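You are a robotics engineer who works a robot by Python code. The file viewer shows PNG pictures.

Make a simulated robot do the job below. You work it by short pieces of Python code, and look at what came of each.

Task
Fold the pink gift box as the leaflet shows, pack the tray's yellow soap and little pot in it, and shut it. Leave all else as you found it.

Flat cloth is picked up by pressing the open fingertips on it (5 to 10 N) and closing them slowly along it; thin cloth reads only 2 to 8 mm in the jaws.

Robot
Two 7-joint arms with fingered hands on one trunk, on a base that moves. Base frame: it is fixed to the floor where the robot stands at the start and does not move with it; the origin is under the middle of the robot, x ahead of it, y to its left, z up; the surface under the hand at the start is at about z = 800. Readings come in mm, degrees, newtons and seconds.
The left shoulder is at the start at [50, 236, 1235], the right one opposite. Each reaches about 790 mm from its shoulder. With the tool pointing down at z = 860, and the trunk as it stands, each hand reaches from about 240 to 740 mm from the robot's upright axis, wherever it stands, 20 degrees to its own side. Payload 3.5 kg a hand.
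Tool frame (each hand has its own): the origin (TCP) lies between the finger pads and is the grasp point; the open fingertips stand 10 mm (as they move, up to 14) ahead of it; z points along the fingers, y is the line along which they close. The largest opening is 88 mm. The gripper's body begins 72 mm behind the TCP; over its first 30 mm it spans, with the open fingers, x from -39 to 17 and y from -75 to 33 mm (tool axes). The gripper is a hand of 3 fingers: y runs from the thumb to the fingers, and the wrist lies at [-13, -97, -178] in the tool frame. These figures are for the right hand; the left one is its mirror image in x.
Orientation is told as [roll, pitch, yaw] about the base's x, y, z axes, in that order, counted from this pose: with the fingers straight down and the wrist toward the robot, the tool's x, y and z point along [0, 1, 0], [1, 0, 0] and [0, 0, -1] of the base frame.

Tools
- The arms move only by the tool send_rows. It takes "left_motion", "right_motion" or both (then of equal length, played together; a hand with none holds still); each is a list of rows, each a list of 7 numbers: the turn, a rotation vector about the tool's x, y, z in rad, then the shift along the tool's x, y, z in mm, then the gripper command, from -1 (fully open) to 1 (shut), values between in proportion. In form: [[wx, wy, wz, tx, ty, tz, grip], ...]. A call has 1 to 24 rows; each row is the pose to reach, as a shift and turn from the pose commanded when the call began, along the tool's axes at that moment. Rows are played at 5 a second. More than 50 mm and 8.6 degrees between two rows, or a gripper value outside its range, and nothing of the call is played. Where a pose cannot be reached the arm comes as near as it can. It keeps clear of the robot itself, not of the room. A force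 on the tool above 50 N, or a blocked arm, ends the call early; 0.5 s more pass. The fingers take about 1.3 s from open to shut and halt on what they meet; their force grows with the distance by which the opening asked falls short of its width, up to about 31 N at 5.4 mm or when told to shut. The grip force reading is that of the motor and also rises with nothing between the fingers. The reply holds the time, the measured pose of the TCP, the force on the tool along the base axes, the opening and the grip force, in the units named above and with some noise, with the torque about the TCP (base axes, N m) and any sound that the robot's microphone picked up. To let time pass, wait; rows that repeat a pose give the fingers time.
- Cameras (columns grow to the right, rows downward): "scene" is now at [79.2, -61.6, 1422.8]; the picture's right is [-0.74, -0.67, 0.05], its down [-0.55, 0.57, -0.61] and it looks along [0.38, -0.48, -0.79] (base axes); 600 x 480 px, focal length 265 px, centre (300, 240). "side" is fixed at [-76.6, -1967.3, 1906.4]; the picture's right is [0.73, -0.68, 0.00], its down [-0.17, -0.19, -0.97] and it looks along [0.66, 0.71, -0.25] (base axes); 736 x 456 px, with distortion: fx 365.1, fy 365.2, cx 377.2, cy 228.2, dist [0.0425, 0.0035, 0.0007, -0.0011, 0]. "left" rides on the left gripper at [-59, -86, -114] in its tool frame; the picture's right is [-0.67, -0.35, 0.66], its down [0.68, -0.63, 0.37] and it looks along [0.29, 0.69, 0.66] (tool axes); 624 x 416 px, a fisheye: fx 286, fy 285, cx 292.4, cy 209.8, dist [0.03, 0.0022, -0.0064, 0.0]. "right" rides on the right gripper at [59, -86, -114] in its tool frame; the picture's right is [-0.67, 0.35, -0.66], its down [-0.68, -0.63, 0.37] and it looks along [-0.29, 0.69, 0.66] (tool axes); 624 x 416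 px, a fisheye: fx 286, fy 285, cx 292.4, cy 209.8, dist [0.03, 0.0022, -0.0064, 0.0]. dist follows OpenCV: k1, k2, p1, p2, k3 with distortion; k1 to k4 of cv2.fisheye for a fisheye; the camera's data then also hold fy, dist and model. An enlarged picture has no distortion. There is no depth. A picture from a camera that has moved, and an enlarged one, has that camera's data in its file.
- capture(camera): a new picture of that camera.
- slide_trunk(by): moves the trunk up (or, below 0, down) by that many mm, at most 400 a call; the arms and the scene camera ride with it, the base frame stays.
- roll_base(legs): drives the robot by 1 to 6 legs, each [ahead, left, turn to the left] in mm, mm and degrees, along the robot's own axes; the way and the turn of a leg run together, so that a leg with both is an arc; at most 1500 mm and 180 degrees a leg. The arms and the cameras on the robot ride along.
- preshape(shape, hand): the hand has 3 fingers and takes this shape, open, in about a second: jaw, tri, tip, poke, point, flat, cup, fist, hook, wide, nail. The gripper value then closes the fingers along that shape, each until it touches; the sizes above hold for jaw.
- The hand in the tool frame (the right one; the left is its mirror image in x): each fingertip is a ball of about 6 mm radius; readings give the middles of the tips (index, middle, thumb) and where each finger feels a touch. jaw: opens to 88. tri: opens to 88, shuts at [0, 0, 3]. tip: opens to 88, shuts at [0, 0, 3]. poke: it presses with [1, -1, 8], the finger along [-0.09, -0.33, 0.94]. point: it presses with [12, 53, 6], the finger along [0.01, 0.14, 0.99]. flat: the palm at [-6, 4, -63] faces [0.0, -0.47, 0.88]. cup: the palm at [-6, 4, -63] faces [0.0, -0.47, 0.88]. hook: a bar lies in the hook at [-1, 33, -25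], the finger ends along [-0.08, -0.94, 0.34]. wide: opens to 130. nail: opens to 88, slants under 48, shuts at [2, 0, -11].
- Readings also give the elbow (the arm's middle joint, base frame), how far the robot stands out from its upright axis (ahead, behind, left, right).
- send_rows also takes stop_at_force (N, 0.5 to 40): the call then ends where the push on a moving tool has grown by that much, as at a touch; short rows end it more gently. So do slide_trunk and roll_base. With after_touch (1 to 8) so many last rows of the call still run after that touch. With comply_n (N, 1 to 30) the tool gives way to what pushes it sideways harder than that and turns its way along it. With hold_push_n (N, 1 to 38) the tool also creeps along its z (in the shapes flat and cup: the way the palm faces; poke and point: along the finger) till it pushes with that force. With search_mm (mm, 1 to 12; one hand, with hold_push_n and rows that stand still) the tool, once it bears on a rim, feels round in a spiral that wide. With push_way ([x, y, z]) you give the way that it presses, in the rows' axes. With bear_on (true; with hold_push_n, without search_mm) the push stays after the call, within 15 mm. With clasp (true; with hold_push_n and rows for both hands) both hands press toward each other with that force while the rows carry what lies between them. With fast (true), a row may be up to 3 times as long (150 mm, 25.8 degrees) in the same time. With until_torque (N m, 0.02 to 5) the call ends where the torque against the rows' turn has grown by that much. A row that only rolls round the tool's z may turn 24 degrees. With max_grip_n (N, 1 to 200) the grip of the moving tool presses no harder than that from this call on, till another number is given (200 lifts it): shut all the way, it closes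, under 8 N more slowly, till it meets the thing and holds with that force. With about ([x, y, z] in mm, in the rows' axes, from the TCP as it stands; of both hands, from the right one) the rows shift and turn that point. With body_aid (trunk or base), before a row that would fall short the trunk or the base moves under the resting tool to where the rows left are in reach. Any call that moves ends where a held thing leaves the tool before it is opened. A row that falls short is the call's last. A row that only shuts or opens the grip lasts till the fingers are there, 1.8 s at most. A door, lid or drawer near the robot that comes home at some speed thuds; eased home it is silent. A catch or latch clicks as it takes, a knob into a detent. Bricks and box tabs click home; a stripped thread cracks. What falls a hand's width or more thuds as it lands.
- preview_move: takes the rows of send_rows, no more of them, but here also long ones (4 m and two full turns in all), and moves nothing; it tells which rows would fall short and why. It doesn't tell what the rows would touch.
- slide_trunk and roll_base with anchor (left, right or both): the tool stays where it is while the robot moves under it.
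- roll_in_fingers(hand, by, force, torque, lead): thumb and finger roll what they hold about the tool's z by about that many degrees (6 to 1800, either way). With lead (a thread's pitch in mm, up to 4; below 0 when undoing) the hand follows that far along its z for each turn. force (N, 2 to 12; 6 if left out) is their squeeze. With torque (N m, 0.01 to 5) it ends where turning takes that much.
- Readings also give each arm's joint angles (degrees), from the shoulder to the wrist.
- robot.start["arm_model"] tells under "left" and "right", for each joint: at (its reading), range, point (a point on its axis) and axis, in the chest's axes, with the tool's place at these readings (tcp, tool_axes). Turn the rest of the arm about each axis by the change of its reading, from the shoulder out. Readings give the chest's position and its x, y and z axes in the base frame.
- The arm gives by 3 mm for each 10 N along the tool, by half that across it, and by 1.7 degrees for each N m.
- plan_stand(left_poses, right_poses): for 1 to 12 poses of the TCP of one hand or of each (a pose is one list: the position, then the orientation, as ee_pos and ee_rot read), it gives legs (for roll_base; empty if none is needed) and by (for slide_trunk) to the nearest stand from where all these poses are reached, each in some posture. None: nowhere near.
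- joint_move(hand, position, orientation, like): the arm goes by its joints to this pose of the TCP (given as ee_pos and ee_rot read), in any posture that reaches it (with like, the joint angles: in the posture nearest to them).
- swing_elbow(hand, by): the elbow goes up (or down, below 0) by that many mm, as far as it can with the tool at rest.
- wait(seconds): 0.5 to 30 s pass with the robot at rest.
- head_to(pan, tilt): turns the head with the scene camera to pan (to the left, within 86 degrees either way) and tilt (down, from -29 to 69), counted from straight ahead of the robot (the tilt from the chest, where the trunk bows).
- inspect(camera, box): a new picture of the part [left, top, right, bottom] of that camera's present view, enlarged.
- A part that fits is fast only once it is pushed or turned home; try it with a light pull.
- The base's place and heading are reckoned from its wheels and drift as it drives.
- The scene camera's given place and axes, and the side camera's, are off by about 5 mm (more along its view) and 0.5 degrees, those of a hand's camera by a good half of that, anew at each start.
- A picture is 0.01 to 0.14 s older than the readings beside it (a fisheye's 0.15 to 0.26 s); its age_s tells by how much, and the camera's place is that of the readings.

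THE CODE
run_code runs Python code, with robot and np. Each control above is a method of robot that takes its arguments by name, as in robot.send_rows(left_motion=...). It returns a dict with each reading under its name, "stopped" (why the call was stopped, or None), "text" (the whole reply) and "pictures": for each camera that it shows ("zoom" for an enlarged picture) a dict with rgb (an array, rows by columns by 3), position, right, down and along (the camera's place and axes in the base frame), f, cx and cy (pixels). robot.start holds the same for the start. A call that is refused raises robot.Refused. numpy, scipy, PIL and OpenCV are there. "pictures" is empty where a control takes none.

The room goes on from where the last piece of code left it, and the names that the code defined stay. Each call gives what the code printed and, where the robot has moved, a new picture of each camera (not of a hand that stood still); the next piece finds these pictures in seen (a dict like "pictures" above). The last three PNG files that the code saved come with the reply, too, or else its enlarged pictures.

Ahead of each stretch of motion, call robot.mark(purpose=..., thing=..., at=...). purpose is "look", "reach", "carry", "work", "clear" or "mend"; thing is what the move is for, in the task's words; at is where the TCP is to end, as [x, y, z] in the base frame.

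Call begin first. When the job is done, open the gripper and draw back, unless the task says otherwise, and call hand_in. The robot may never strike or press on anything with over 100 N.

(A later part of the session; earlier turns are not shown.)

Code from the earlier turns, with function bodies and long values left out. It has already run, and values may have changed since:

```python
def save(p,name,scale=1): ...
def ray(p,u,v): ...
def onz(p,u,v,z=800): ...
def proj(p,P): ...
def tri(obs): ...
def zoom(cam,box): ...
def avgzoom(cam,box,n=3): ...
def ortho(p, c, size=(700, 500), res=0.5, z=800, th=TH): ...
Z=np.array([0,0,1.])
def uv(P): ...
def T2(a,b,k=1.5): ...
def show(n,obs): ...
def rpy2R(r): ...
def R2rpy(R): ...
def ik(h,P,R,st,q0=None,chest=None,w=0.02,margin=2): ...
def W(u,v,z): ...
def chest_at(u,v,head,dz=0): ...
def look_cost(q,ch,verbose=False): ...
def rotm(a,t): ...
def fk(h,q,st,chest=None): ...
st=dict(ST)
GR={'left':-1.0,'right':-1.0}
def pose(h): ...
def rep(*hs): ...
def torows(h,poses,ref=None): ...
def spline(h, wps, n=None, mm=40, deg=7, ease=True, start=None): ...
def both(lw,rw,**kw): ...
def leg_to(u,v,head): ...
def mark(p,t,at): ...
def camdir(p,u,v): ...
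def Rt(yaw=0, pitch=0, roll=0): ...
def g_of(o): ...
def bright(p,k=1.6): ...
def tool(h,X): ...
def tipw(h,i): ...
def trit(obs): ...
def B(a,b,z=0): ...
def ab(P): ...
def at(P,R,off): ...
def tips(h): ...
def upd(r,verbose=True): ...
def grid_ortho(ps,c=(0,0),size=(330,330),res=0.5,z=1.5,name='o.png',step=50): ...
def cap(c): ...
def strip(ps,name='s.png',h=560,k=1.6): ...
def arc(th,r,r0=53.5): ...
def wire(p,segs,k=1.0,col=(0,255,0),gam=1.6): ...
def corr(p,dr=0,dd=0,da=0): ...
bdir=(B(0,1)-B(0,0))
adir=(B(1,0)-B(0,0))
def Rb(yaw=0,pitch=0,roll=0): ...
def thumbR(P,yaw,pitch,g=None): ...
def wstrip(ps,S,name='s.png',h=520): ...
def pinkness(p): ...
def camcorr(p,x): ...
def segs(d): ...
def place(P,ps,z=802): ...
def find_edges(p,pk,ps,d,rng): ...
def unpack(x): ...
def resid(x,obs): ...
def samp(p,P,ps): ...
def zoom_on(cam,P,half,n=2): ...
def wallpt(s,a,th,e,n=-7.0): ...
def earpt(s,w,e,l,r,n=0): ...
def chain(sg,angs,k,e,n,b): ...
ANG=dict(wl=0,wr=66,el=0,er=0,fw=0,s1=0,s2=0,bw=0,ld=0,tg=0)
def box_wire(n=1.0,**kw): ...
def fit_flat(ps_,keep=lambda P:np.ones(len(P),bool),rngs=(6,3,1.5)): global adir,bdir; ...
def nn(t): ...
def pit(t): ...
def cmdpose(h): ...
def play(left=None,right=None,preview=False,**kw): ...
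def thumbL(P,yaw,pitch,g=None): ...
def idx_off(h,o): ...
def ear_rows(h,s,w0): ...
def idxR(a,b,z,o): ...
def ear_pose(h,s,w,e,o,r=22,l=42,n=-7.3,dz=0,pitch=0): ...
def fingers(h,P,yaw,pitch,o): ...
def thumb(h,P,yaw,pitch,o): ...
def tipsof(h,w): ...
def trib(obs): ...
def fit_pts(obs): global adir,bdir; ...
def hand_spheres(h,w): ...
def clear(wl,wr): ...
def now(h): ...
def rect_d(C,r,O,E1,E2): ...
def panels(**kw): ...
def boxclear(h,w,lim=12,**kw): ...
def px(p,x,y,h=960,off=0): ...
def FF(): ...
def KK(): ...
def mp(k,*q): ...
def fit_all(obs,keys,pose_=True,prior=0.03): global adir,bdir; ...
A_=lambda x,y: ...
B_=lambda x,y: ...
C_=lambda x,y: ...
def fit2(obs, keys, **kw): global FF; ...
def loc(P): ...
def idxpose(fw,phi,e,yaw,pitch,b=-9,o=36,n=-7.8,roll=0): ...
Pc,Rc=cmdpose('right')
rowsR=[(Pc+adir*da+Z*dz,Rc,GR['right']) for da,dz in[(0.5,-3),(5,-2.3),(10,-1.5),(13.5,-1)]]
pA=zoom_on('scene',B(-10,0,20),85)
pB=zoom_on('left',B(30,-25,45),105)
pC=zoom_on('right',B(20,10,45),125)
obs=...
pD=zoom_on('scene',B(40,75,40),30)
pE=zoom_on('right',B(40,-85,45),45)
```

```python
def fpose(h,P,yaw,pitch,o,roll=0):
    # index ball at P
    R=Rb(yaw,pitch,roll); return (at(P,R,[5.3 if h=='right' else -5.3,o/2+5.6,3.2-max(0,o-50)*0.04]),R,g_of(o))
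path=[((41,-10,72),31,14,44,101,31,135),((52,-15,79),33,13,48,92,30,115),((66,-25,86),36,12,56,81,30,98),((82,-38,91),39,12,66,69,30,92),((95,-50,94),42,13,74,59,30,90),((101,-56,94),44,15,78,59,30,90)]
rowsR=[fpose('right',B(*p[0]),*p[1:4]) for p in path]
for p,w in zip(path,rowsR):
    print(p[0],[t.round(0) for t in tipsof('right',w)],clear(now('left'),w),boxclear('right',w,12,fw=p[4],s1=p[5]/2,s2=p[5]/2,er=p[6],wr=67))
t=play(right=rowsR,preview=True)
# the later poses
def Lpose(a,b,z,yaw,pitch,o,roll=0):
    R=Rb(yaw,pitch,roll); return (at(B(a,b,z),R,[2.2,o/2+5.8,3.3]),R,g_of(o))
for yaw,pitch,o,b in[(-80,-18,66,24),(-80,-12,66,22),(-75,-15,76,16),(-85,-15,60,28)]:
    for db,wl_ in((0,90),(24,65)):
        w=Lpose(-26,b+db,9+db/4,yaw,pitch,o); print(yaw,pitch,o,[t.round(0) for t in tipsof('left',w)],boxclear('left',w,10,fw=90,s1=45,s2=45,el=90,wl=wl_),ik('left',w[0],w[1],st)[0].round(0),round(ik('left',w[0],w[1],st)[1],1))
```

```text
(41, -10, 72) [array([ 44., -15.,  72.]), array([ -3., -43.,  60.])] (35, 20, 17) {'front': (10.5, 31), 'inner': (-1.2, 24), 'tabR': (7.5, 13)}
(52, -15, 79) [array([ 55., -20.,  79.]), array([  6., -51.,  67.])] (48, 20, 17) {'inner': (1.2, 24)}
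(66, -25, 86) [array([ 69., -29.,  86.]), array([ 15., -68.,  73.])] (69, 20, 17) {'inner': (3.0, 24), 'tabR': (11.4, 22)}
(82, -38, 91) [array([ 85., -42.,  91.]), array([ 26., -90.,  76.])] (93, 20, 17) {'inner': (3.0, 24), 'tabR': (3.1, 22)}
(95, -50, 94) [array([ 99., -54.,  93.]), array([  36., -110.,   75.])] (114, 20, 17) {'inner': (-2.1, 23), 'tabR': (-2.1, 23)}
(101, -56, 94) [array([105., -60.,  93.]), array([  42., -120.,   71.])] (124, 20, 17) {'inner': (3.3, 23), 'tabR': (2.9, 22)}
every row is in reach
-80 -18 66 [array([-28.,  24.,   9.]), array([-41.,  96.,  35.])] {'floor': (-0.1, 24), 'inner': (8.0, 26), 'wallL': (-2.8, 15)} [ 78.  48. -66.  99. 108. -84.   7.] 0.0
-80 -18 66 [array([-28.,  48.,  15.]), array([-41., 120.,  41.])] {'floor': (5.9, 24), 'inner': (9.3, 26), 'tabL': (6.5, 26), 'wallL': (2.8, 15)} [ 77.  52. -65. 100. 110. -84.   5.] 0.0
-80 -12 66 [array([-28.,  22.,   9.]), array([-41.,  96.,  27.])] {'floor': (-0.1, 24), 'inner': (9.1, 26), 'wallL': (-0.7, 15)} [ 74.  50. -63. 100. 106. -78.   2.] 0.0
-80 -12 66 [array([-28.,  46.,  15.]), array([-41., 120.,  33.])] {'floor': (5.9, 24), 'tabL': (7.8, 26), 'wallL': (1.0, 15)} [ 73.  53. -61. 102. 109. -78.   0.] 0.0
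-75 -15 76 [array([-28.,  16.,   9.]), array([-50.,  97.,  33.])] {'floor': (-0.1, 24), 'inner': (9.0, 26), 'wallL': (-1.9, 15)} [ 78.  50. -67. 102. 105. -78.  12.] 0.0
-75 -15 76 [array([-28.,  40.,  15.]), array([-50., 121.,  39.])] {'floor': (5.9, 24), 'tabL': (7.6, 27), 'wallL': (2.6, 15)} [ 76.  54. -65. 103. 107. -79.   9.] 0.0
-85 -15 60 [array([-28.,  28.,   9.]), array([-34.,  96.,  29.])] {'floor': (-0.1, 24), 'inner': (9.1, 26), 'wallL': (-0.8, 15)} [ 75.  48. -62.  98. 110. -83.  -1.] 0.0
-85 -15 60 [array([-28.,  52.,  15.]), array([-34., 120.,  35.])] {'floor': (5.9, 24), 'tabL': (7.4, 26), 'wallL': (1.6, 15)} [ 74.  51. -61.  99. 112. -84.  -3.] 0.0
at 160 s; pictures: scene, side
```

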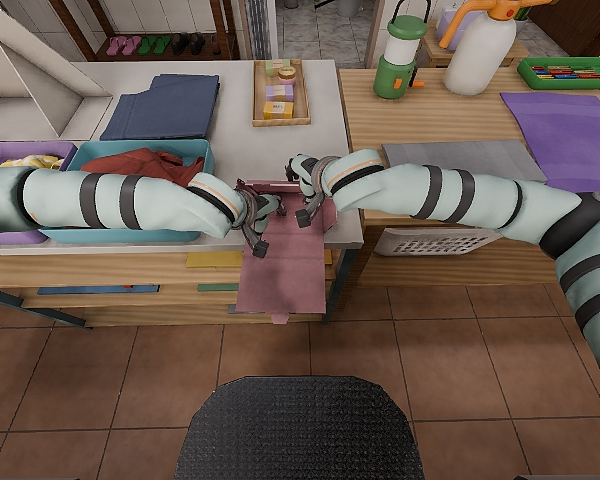

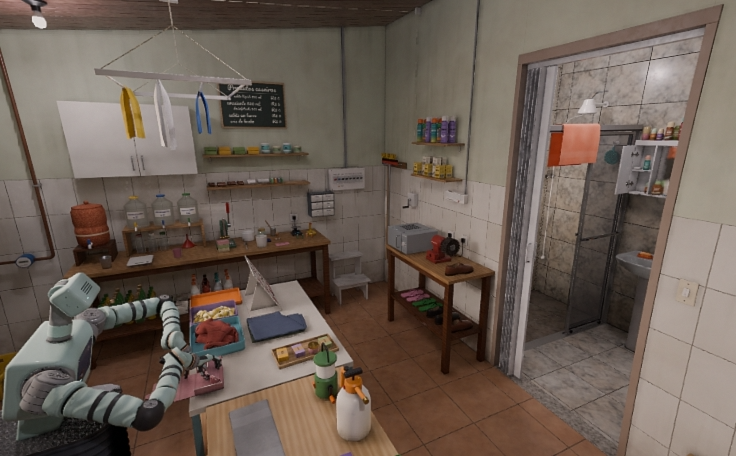

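```python
mark('mend','pink gift box: ease the front wall back, thumb over the side wall',rowsR[-1][0])
r=play(right=rowsR); rep(); tips('right')
ANG.update(fw=60,s1=15,s2=15,phi=30,er=92,el=88,wl=66,wr=69)
pA=zoom_on('scene',B(10,0,20),85); pB=zoom_on('left',B(40,-25,45),105); pC=zoom_on('right',B(50,0,45),125)
wstrip([pA],box_wire(0),'a.png',h=960); wstrip([pB,pC],box_wire(0),'b.png',h=960)
```

```text
* left_touch [None, [7.0, 52.6, 8.8], None]
left uv [ 407.  -234.4  812.5] rpy [  0.4   0.3 -48.6] F(uvz) [ 3.   2.3 17.1] open 87.8 gf 0.0 q [ 81.  54. -81. 121.  61. -72.  88.]
right uv [ 529.6 -359.9  884.3] rpy [ -0.3 -15.   24. ] F(uvz) [-0.   0.4  0.1] open 78.2 gf 0.0 q [ 75.  54. -62. 101.  68. -48.  43.]
right tips(abz) idx [103.9 -54.3  92.5] thumb [  44.1 -118.7   68.7] tool [[4.8, 45.3, 3.1], [-9.4, 45.4, 2.9], [-0.4, -45.6, 3.4]]
at 162 s; pictures: scene, right, side, a.png, b.png
```

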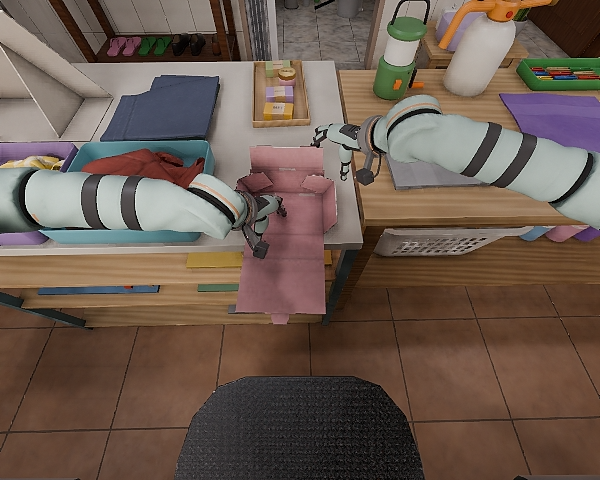

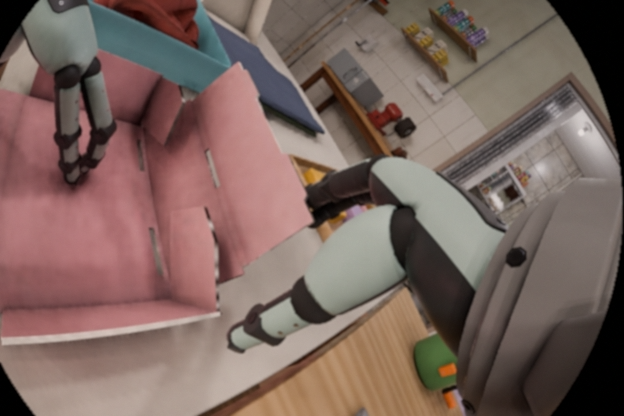

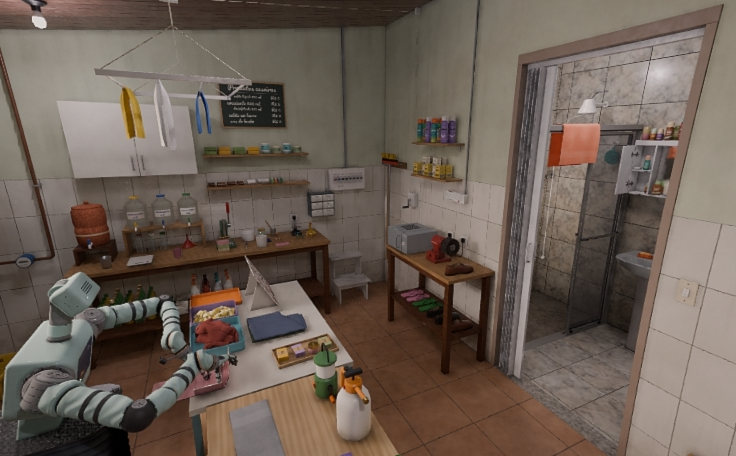

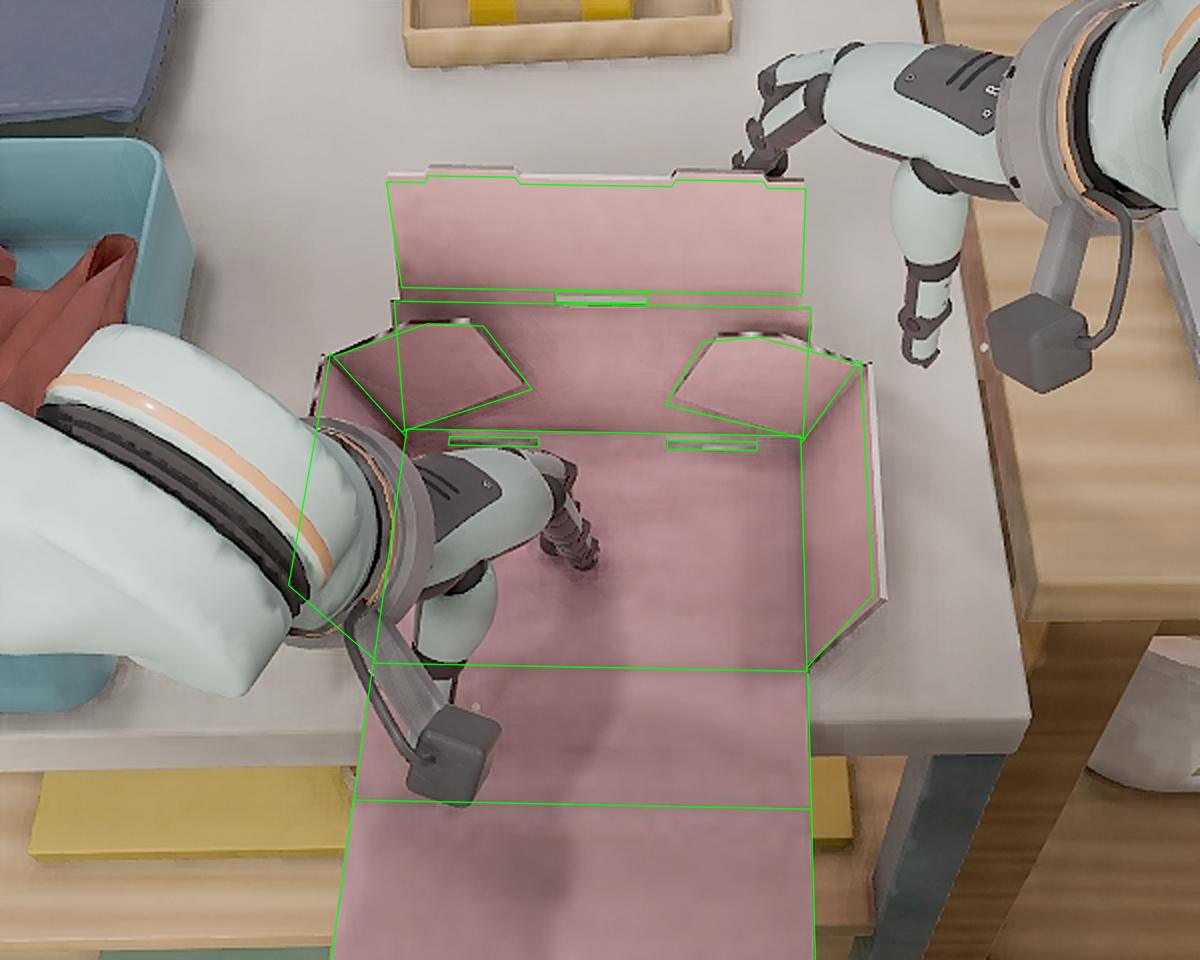

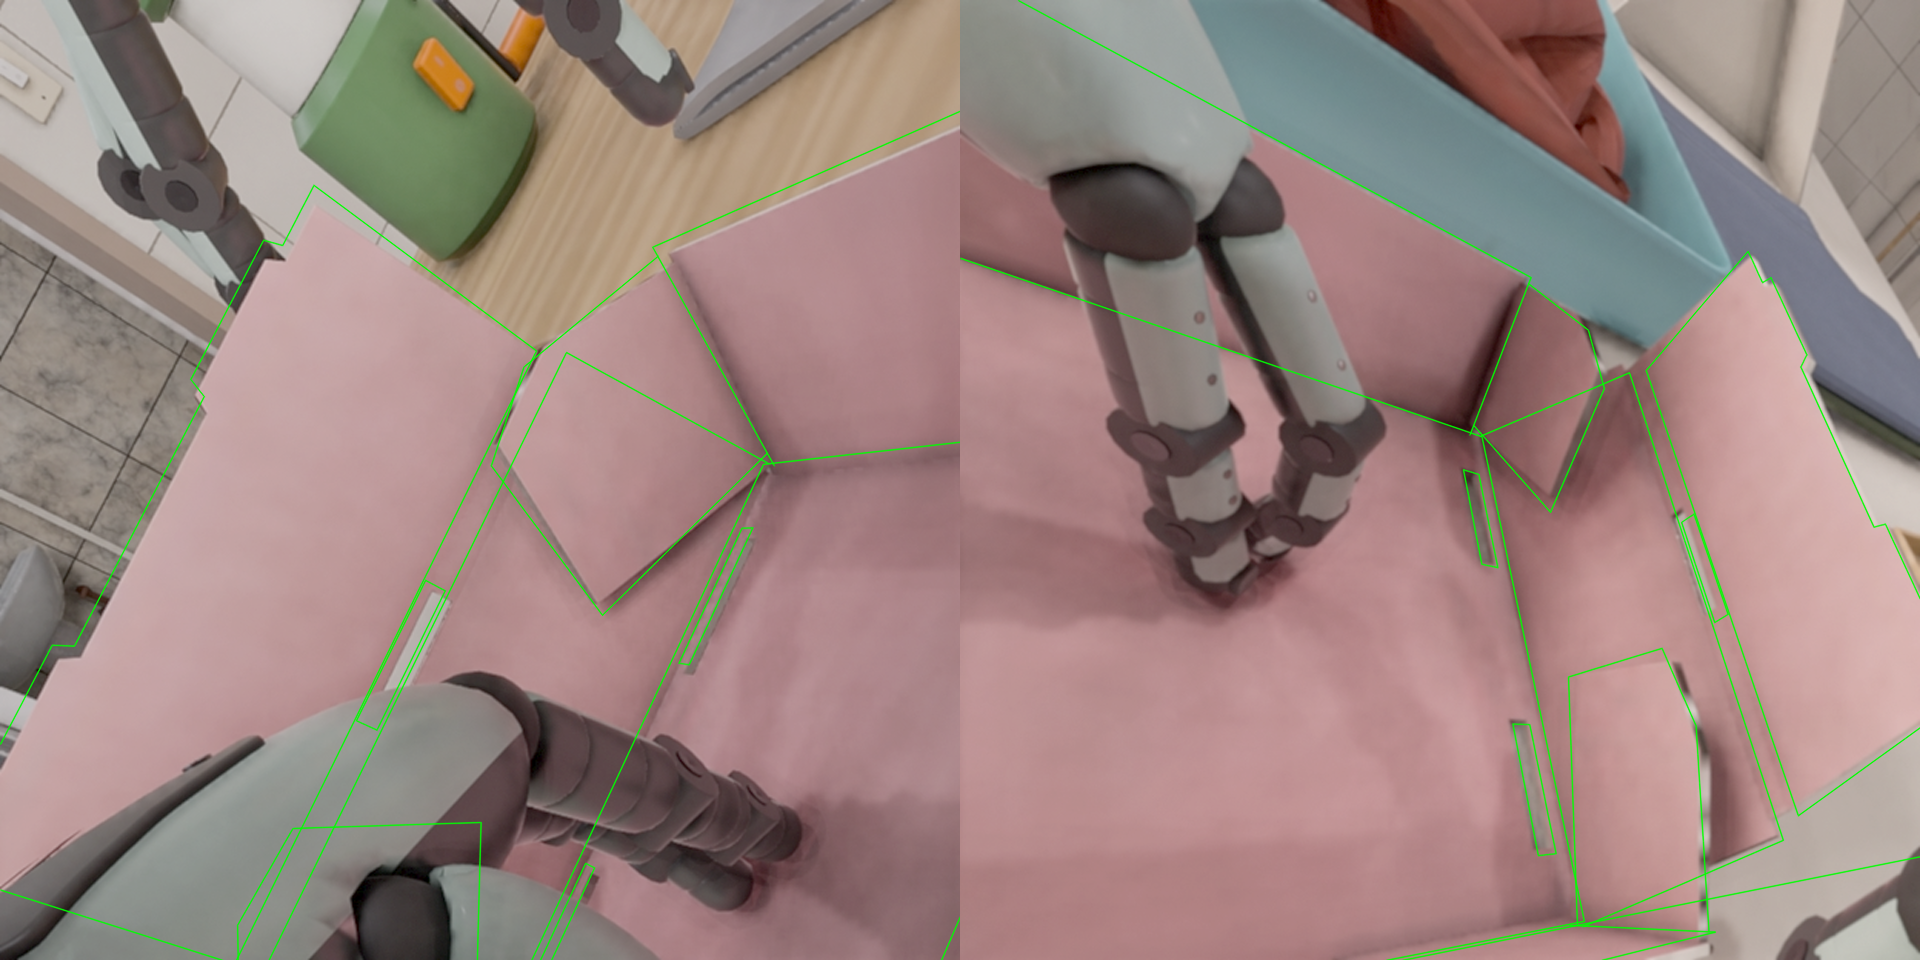

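```python
from scipy.optimize import brentq
IT=np.array([4.8,45.3,3.1]); TT=np.array([-0.4,-45.6,3.4])
def tf_pose(ia,iz,tb,tz,yaw,roll=0):
    dz=lambda p:(Rb(yaw,p,roll)@(IT-TT))[2]-(iz-tz)
    p=brentq(dz,-30,70); R=Rb(yaw,p,roll); d=R@(IT-TT)
    return (at(B(ia,tb+d@bdir,iz),R,IT),R,GR['right']),p
def tf_state(fw,phi,e,tz,yaw=46,n=-7.8,tb=-88.7,roll=0):
    q=ab(chain(1,[fw,phi/2,phi/2],2,e,n,0)); return tf_pose(q[0],q[2],tb,tz,yaw,roll)
seq=[(tf_pose(102,92,-118,56,44),61,27,65),(tf_pose(100,91,-115,44,44),61,27,65),(tf_pose(98,91,-106,42,44),61,27,72),(tf_pose(96,91,-95,42,44),62,27,83),
     (tf_pose(90,93,-89.5,43,44.5),66,28,89)]
for fw,phi,e,tz,n in[(74,30,38,44,-9.5),(83,33,38,44,-8),(90,37,37.5,43,-7.6),(90.5,48,37,41,-7.4),(90.5,60,36.5,38,-7.2),(90.5,70,36,35,-7.2)]:
    seq.append((tf_state(fw,phi,e,tz,45,n),fw,phi,90))
for (w,p),fw,phi,wr in seq:
    print(round(p),ab(w[0]+w[1]@IT).round(0),ab(w[0]+w[1]@TT).round(0),clear(now('left'),w),boxclear('right',w,8,fw=fw,s1=phi/2,s2=phi/2,wr=wr,er=88), 'wrist z',ab(w[0]+w[1]@[-13,-97,-178]).round(0))
rowsR=[s[0][0] for s in seq]
rr=np.array(torows('right',rowsR,cmdpose('right'))); print(np.degrees(np.linalg.norm(np.diff(np.vstack([np.zeros(7),rr]),axis=0)[:,:3],axis=1)).round(1))
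t=play(right=rowsR,preview=True)
for w in (rowsR[1],rowsR[7],rowsR[-1]):
    q,e_=ik('right',w[0],w[1],st); print(q.round(0),[uv(x).round(0) for x in fk('right',q,st)[2][3::2]])
```

```text
23 [102. -56.  92.] [  46. -118.   56.] (122, 20, 17) {'inner': (1.7, 22), 'tabR': (-0.3, 22), 'wallR': (7.6, 17)} wrist z [ -31. -209.  203.]
31 [100. -57.  91.] [  48. -115.   44.] (119, 20, 17) {'inner': (-2.9, 22), 'tabR': (-3.4, 22), 'wallR': (3.0, 17), 'earR': (4.6, 17)} wrist z [ -42. -219.  173.]
32 [ 98. -49.  91.] [  47. -106.   42.] (111, 20, 17) {'inner': (-4.1, 22), 'tabR': (-7.1, 22), 'wallR': (1.6, 17), 'earR': (3.6, 17)} wrist z [ -46. -213.  168.]
32 [ 96. -38.  91.] [ 45. -95.  42.] (101, 20, 17) {'inner': (-4.6, 22), 'tabR': (-7.6, 22), 'wallR': (-0.3, 17), 'earR': (3.5, 17)} wrist z [ -48. -202.  168.]
33 [ 90. -33.  93.] [ 39. -90.  43.] (93, 20, 17) {'inner': (-3.6, 22), 'tabR': (-5.3, 22), 'wallR': (-1.2, 17), 'earR': (7.1, 17)} wrist z [ -53. -198.  167.]
36 [ 71. -33.  98.] [ 23. -89.  44.] (85, 20, 17) {'inner': (-3.0, 23), 'tabR': (-4.6, 22), 'wallR': (-1.2, 17)} wrist z [ -73. -202.  161.]
36 [ 52. -33.  98.] [  4. -89.  44.] (78, 19, 24) {'inner': (-2.3, 23), 'tabR': (-1.9, 22), 'wallR': (-1.2, 17)} wrist z [ -92. -203.  160.]
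35 [ 38. -32.  95.] [-11. -89.  43.] (65, 19, 24) {'inner': (-1.4, 24), 'tabR': (0.4, 23), 'wallR': (-1.2, 17)} wrist z [-105. -200.  163.]
33 [ 31. -31.  90.] [-20. -89.  41.] (57, 19, 24) {'inner': (-1.5, 24), 'tabR': (2.8, 23), 'wallR': (-1.3, 17)} wrist z [-111. -197.  166.]
30 [ 25. -30.  84.] [-27. -89.  38.] (49, 19, 24) {'inner': (-1.7, 24), 'tabR': (5.5, 23), 'wallR': (-1.3, 17)} wrist z [-114. -194.  169.]
28 [ 21. -29.  78.] [-32. -89.  35.] (44, 19, 24) {'inner': (-1.5, 24), 'wallR': (-1.3, 17)} wrist z [-116. -190.  170.]
[8.2 7.8 1.5 0.  0.9 2.9 0.1 1.5 2.  2.3 2. ]
every row is in reach
[ 57.  51. -51. 104.  45. -33.  41.] [array([ 228., -710.,  972.]), array([ 407., -486.,  974.])]
[ 47.  47. -45. 117.  33. -41.  48.] [array([ 197., -707.,  928.]), array([ 345., -464.,  964.])]
[ 51.  49. -50. 120.  37. -48.  54.] [array([ 209., -710.,  944.]), array([ 335., -454.,  971.])]
at 162 s; pictures: scene, side
```

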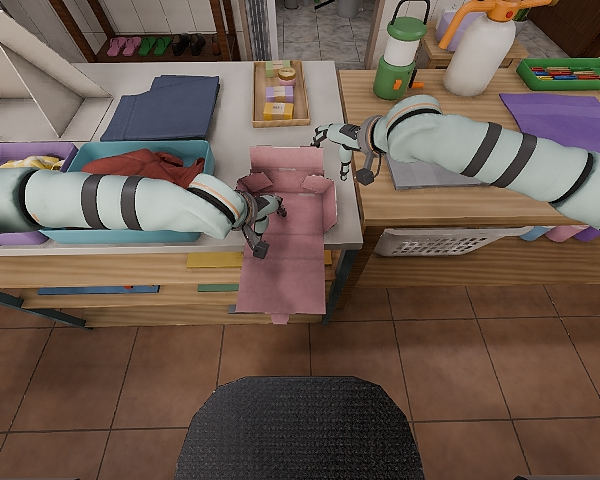

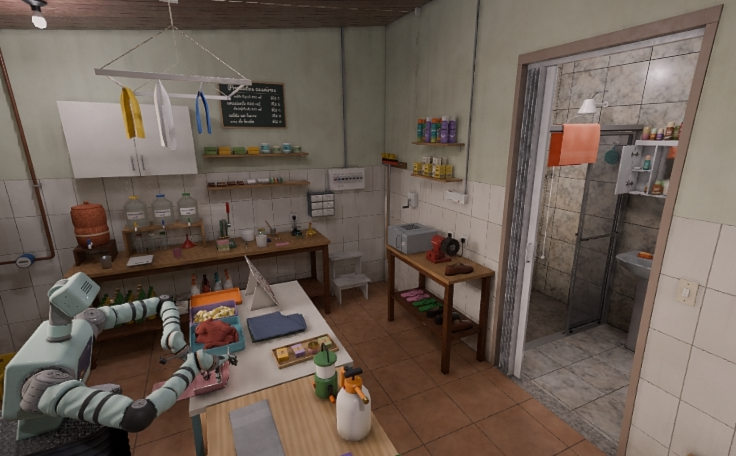

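```python
mark('work','pink gift box: side wall upright, front wall up',rowsR[7][0])
r=play(right=rowsR[:8]); rep(); tips('right')
ANG.update(fw=90,s1=18,s2=18,phi=36,er=92,el=92,wl=65,wr=89)
pA=zoom_on('scene',B(10,0,20),85); pB=zoom_on('left',B(30,-35,45),105); pC=zoom_on('right',B(40,0,45),125)
wstrip([pA],box_wire(0),'a.png',h=960); wstrip([pB,pC],box_wire(0),'b.png',h=960)
```

```text
* left_touch [None, [6.8, 52.6, 8.4], None]
  * right_touch [[8.7, 36.9, -13.2], None, [3.9, -41.4, 5.6]]
left uv [ 407.6 -234.3  812.6] rpy [  0.4   0.3 -48.6] F(uvz) [ 3.8  2.  16.9] open 87.0 gf 0.1 q [ 81.  54. -81. 121.  60. -72.  88.]
right uv [ 469.7 -333.   870.9] rpy [  0.1 -34.4  25.2] F(uvz) [ 1.9 -0.7 -0.2] open 76.9 gf 0.0 q [ 48.  48. -46. 118.  32. -42.  51.]
right tips(abz) idx [ 37.8 -33.9  92.5] thumb [-11.6 -89.7  42.9] tool [[4.7, 43.9, 3.3], [-9.4, 45.4, 2.9], [0.0, -45.5, 2.2]]
at 165 s; pictures: scene, right, side, a.png, b.png
```

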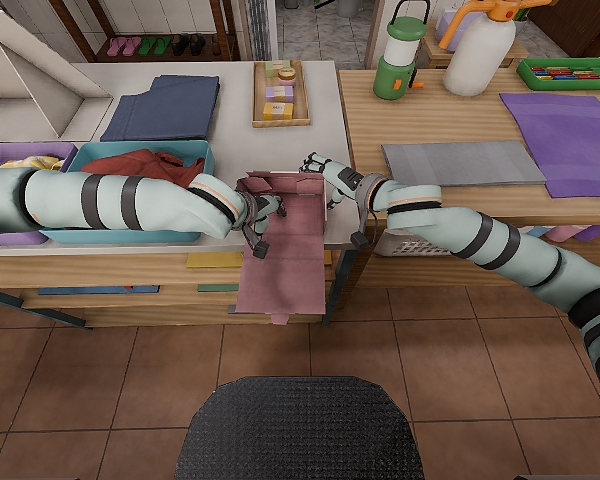

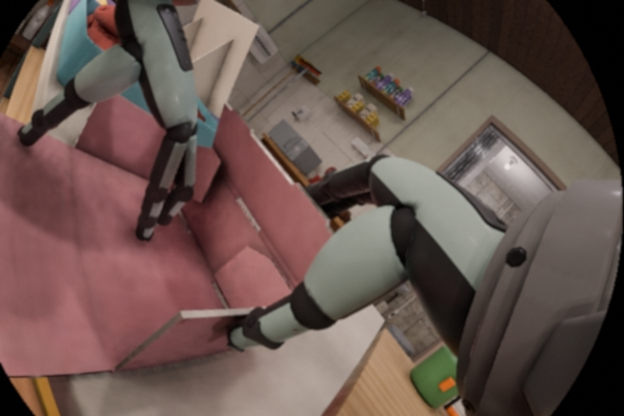

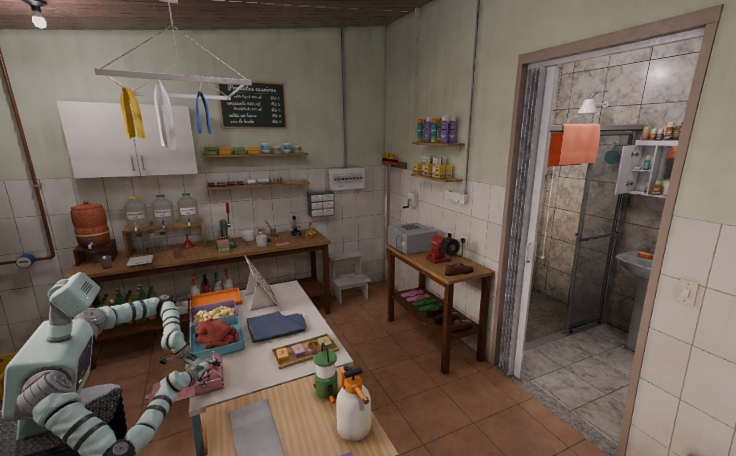

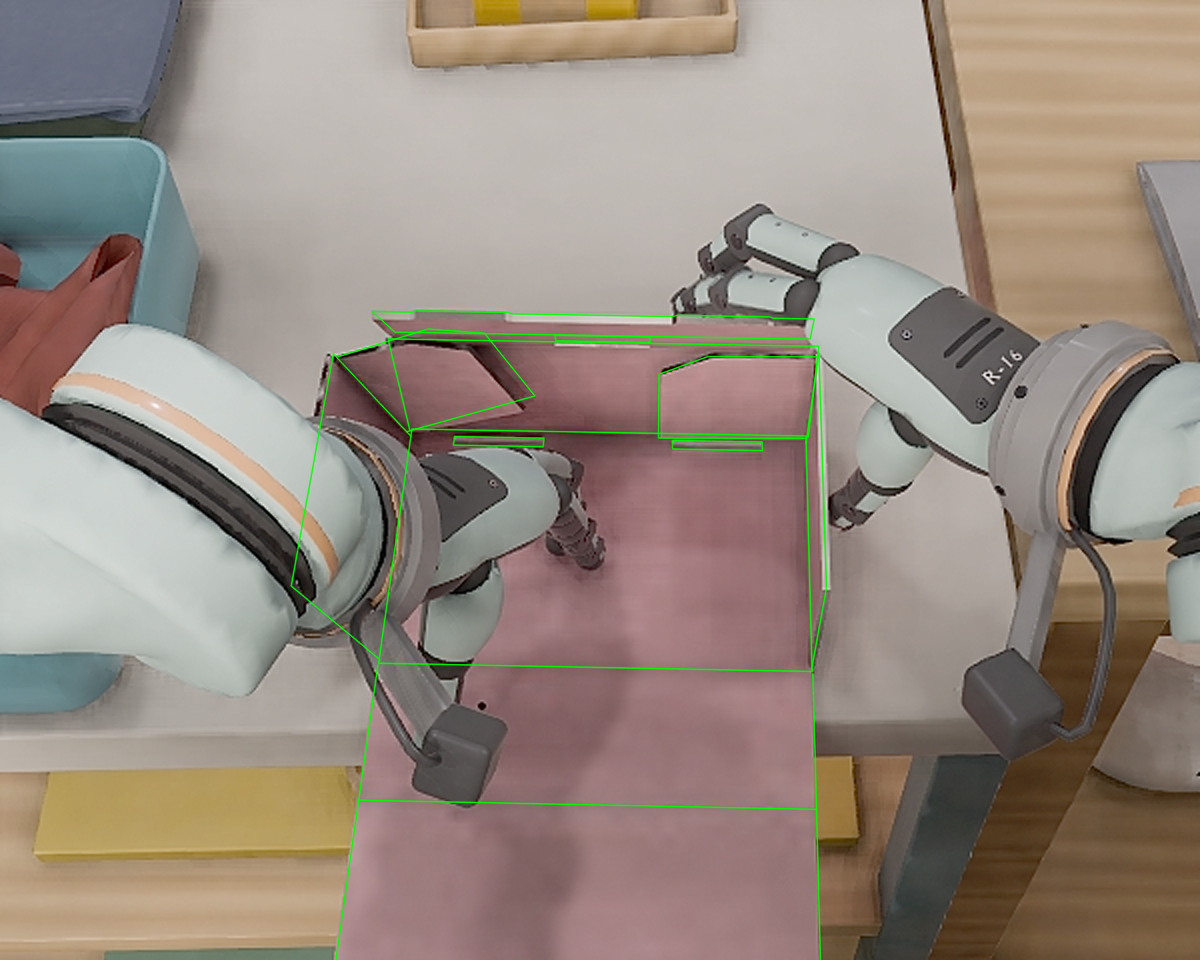

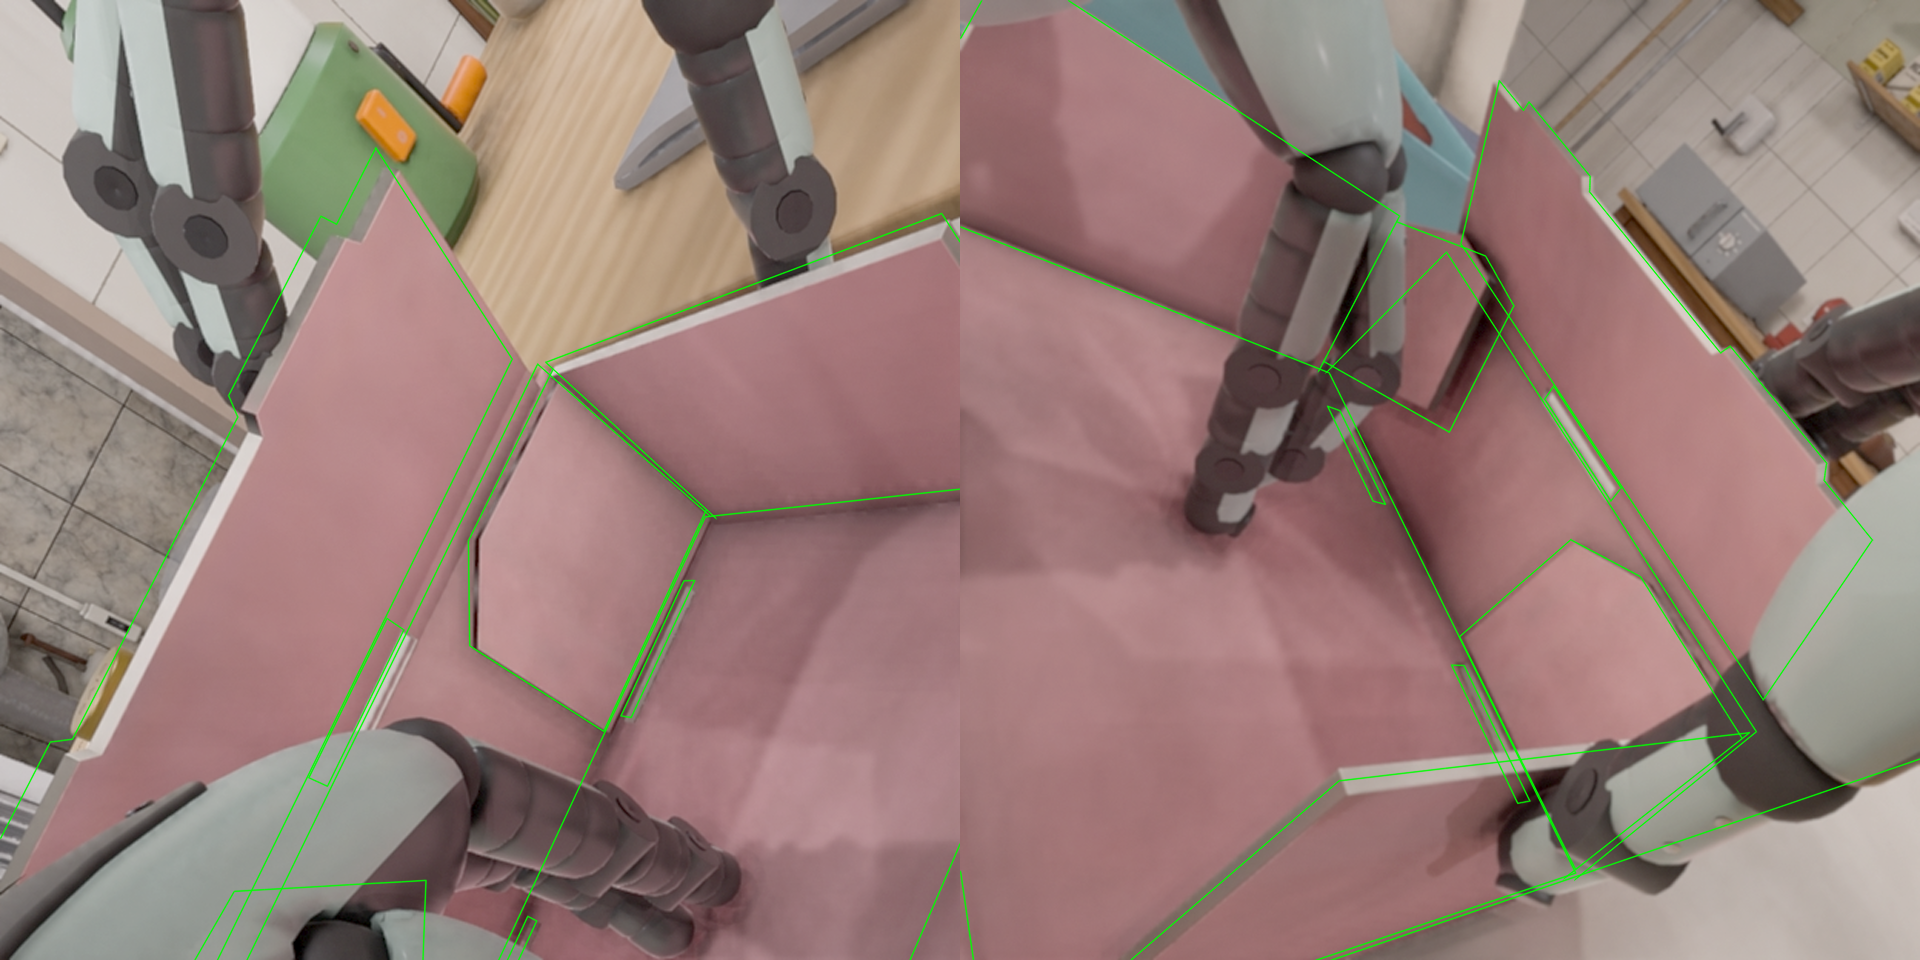

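```python
mark('work','pink gift box: roll the inner wall over',rowsR[-1][0])
r=play(right=rowsR[8:]); rep(); tips('right')
ANG.update(fw=90.5,s1=35,s2=35,phi=70,er=91,el=115,wl=68,wr=90)
pA=zoom_on('scene',B(10,0,20),85); pB=zoom_on('left',B(30,-35,45),105); pC=zoom_on('right',B(30,10,45),125)
wstrip([pA],box_wire(0),'a.png',h=960); wstrip([pB,pC],box_wire(0),'b.png',h=960)
```

```text
* left_touch [None, [7.2, 51.6, 8.9], None]
  * right_touch [[5.6, 43.6, 5.2], None, [3.3, -41.9, 3.7]]
left uv [ 408.2 -233.5  812.6] rpy [  0.4   0.3 -48.6] F(uvz) [ 3.2  3.  17.7] open 88.2 gf 0.0 q [ 81.  54. -81. 121.  60. -72.  88.]
right uv [ 449.1 -329.5  861.1] rpy [ -0.1 -28.9  25.3] F(uvz) [ 3.6 -2.8  3.4] open 76.7 gf 0.0 q [ 50.  49. -48. 120.  37. -50.  53.]
right tips(abz) idx [ 20.4 -28.7  80.1] thumb [-34.  -88.8  36.7] tool [[4.0, 46.4, 3.3], [-9.4, 45.4, 2.9], [0.0, -45.5, 2.2]]
at 166 s; pictures: scene, right, side, a.png, b.png
```

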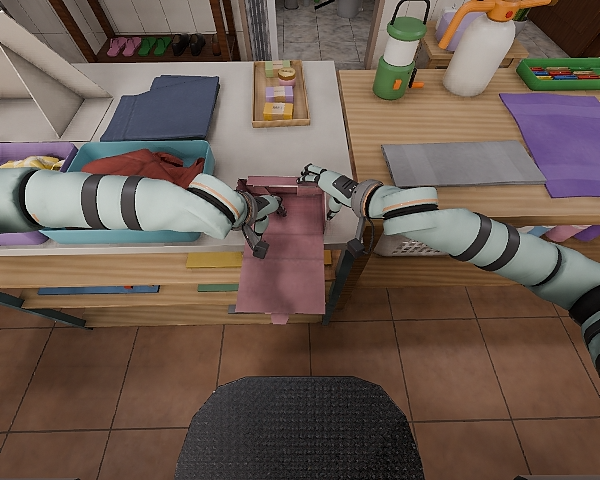

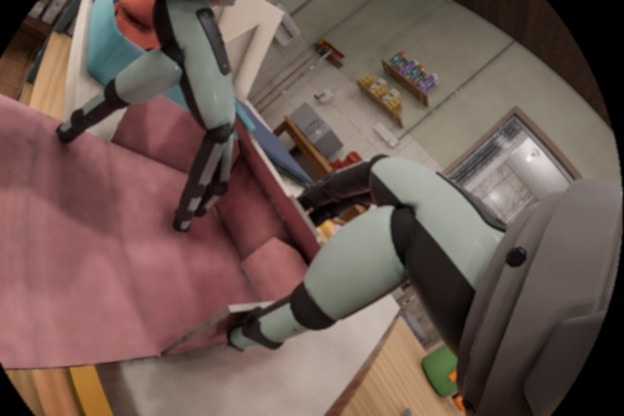

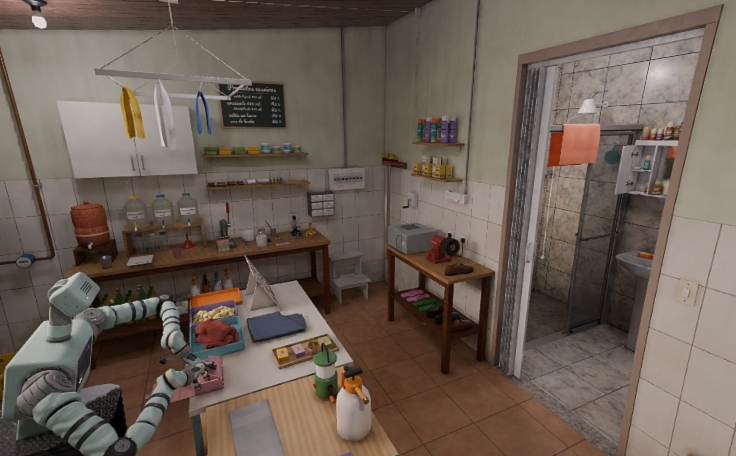

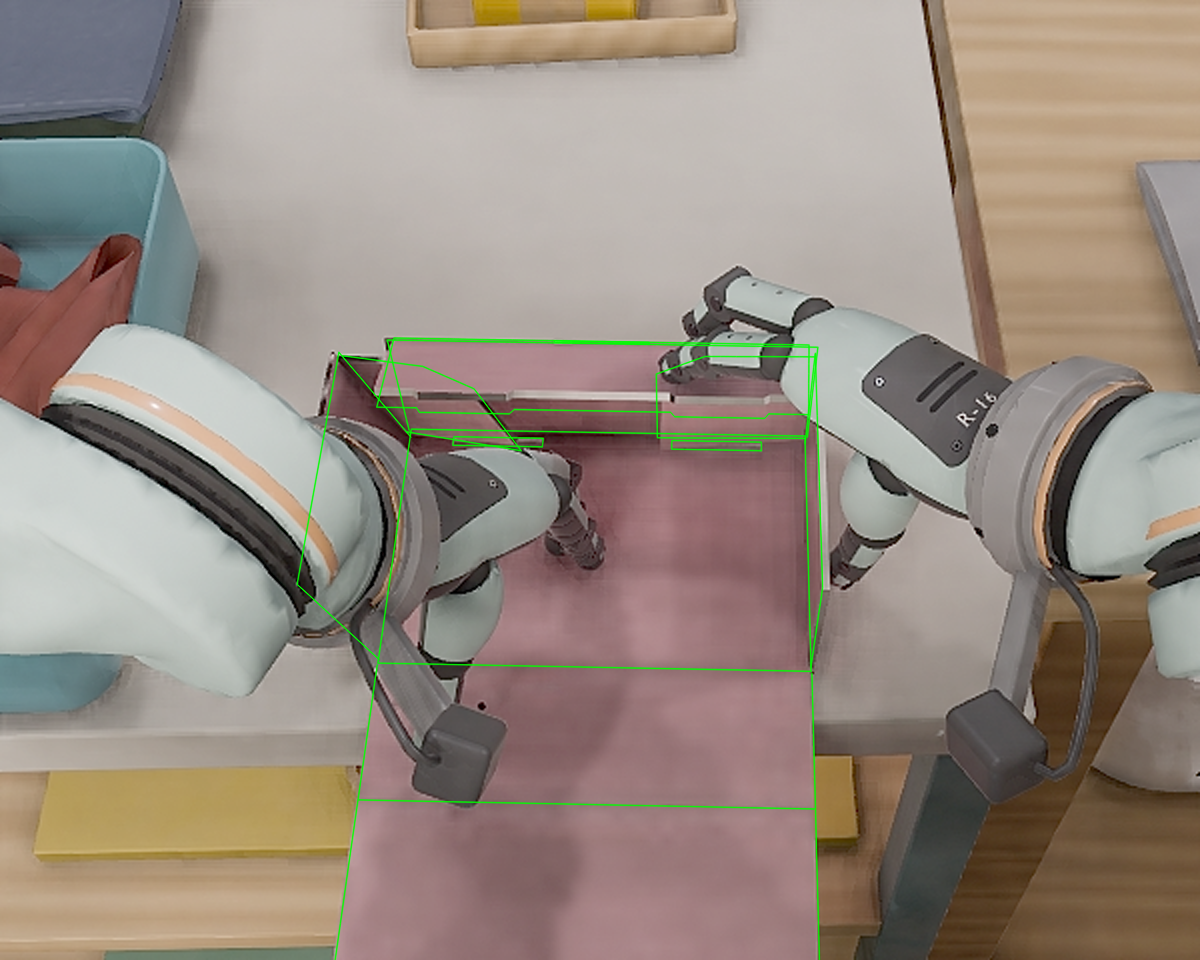

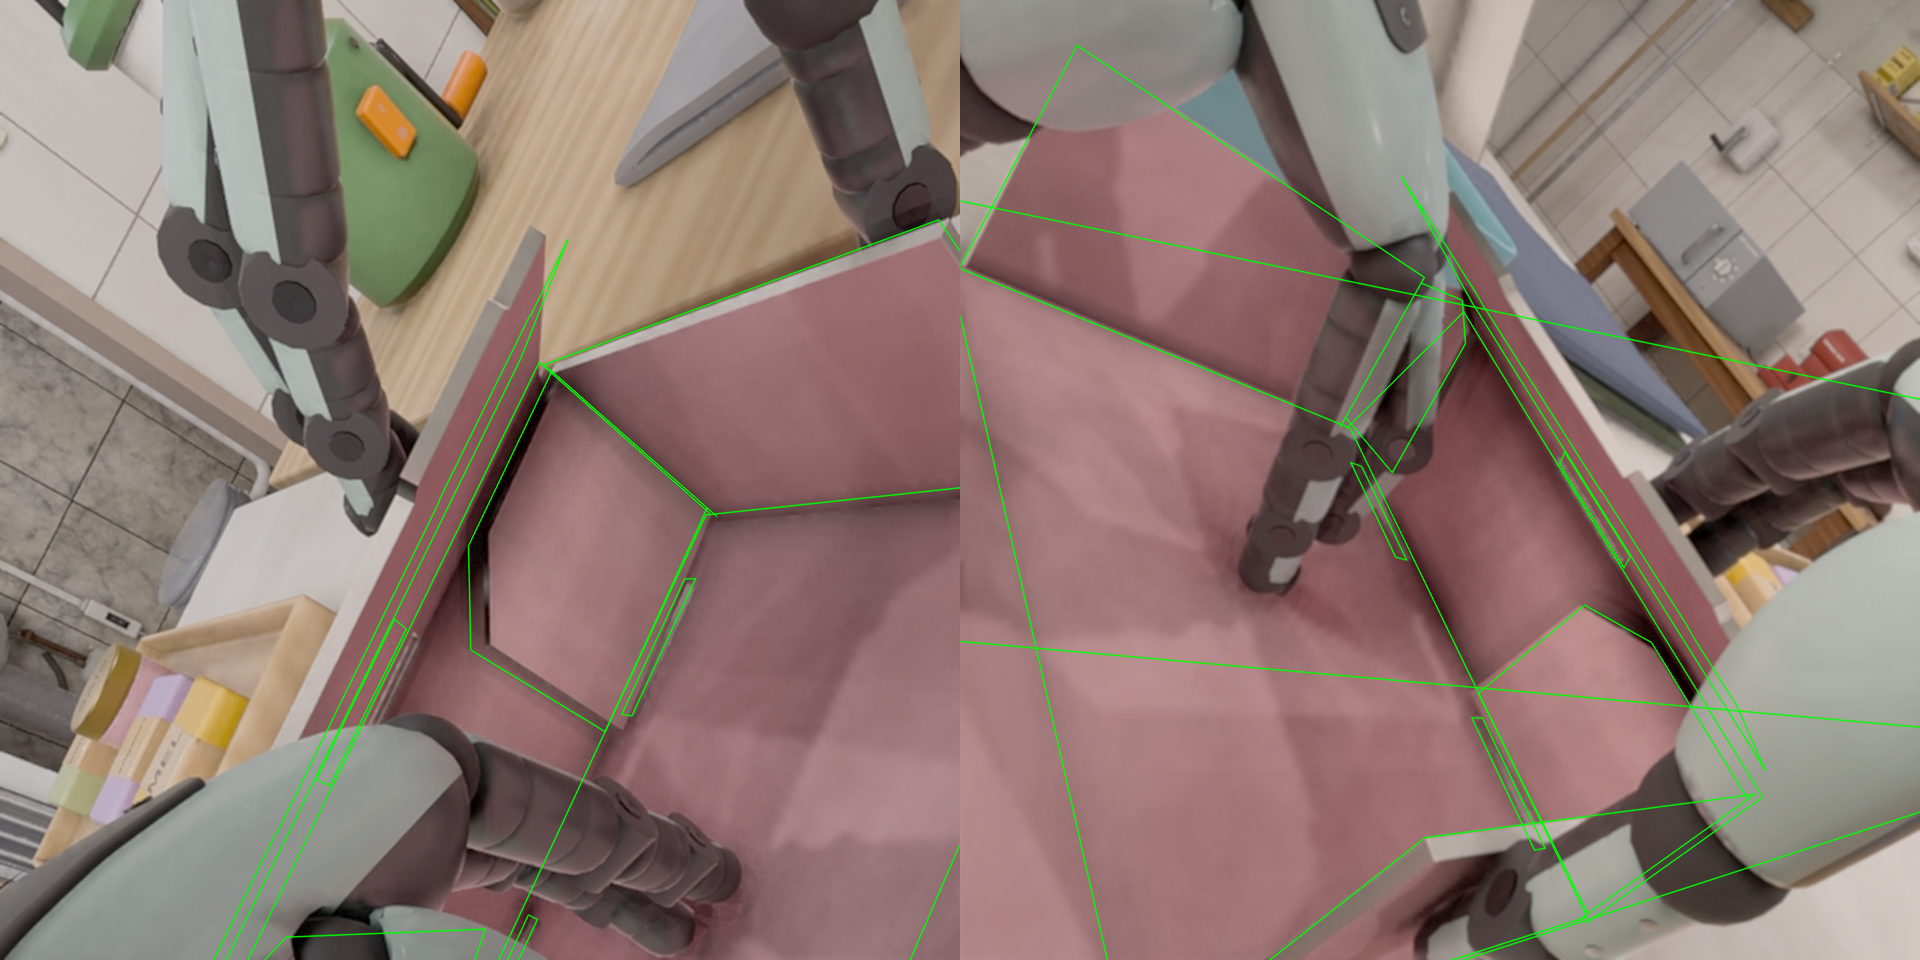

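```python
obs=[(pA,A_(812,670),('B',-56.8,-81.3,2)),(pA,A_(816,807),('B',-113.4,-81.7,2)),(pA,A_(359,800),('B',-113.4,81.7,2)),
(pA,A_(827,588),('wr',-54.6,53.4,0)),(pA,A_(332,353),('wl',53,53.4,0)),(pA,A_(386,341),('F',0,53.6,0,82.3)),
(pA,A_(512,394),('F',2,52,0,27.5)),(pA,A_(668,397),('F',2,52,0,-27.5)),(pA,A_(379,391),('F',2,52,0,76)),
(pC,C_(1625,478),('F',2,52,0,-27.5)),(pC,C_(1430,850),('wr',-54.6,53.4,0)),(pC,C_(1583,606),('er',60.7,41.5,0)),(pC,C_(1478,718),('B',50.4,-26.5,2))]
fit2(obs,['fw','phi','wl','wr','er']); tips('right'); print('e,n',loc(tipw('right',0)))
def Ltcp(a,b,z,yaw,pitch,o,roll=0): return (B(a,b,z),Rb(yaw,pitch,roll),g_of(o))
print(ab(pose('left')[0]))
wps=[Ltcp(-54,32,24,-31,-1,88),Ltcp(-56,42,58,-31,0,78),Ltcp(-54,80,76,-31,0,64),Ltcp(-48,122,70,-31,0,52),Ltcp(-44,139,54,-31,0,50),Ltcp(-43,139,44,-31,0,50),Ltcp(-43,128,42,-31,0,50),Ltcp(-43,119,42,-31,0,50),Ltcp(-43,116,42,-31,0,50)]
for w,wl_ in zip(wps,[65]*6+[77,86,88]): print(ab(w[0]).round(0),[t.round(0) for t in tipsof('left',w)],clear(w,now('right')),boxclear('left',w,10,wl=wl_))
print(np.round(torows('left',wps,cmdpose('left')),1)[:3])
t=play(left=wps,preview=True)
```

```text
pose [ 458.1 -268.6   -2.2] {'fw': 90.6, 'phi': 63.9, 'wl': 65.0, 'wr': 88.7, 'er': 94.2}
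[0.3 0.2 0.5 0.4 0.5 0.5 0.6 1.  1.5 0.4 0.1 0.6 0.3]
right tips(abz) idx [ 20.4 -28.5  80.1] thumb [-34.2 -88.5  36.7] tool [[4.0, 46.4, 3.3], [-9.4, 45.4, 2.9], [0.0, -45.5, 2.2]]
e,n (np.float64(37.8), np.float64(-4.6))
[-51.2  33.2  12.1]
[-54.  32.  24.] [array([-12.,   7.,  20.]), array([-97.,  58.,  23.])] (40, 20, 24) {}
[-56.  42.  58.] [array([-18.,  19.,  55.]), array([-95.,  65.,  56.])] (43, 20, 23) {'tabL': (9.1, 27)}
[-54.  80.  76.] [array([-22.,  61.,  73.]), array([-87., 100.,  74.])] (78, 20, 23) {}
[-48. 122.  70.] [array([-21., 106.,  67.]), array([-75., 138.,  68.])] (115, 20, 24) {'wallL': (9.5, 24)}
[-44. 139.  54.] [array([-18., 123.,  51.]), array([-71., 155.,  52.])] (129, 20, 24) {'wallL': (7.0, 24)}
[-43. 139.  44.] [array([-17., 123.,  41.]), array([-70., 155.,  42.])] (129, 20, 24) {'wallL': (4.9, 23)}
[-43. 128.  42.] [array([-17., 112.,  39.]), array([-70., 144.,  40.])] (118, 20, 24) {'wallL': (4.2, 23)}
[-43. 119.  42.] [array([-17., 103.,  39.]), array([-70., 135.,  40.])] (109, 20, 24) {'wallL': (3.5, 23)}
[-43. 116.  42.] [array([-17., 100.,  39.]), array([-70., 132.,  40.])] (107, 20, 24) {'wallL': (2.3, 23)}
[[  0.   -0.    0.    0.5  -0.9 -16.7  -1. ]
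 [ -0.   -0.    0.    8.4  -8.  -50.6  -0.8]
 [ -0.   -0.    0.   42.5 -25.3 -68.2  -0.5]]
every row is in reach
at 166 s; pictures: scene, side
```

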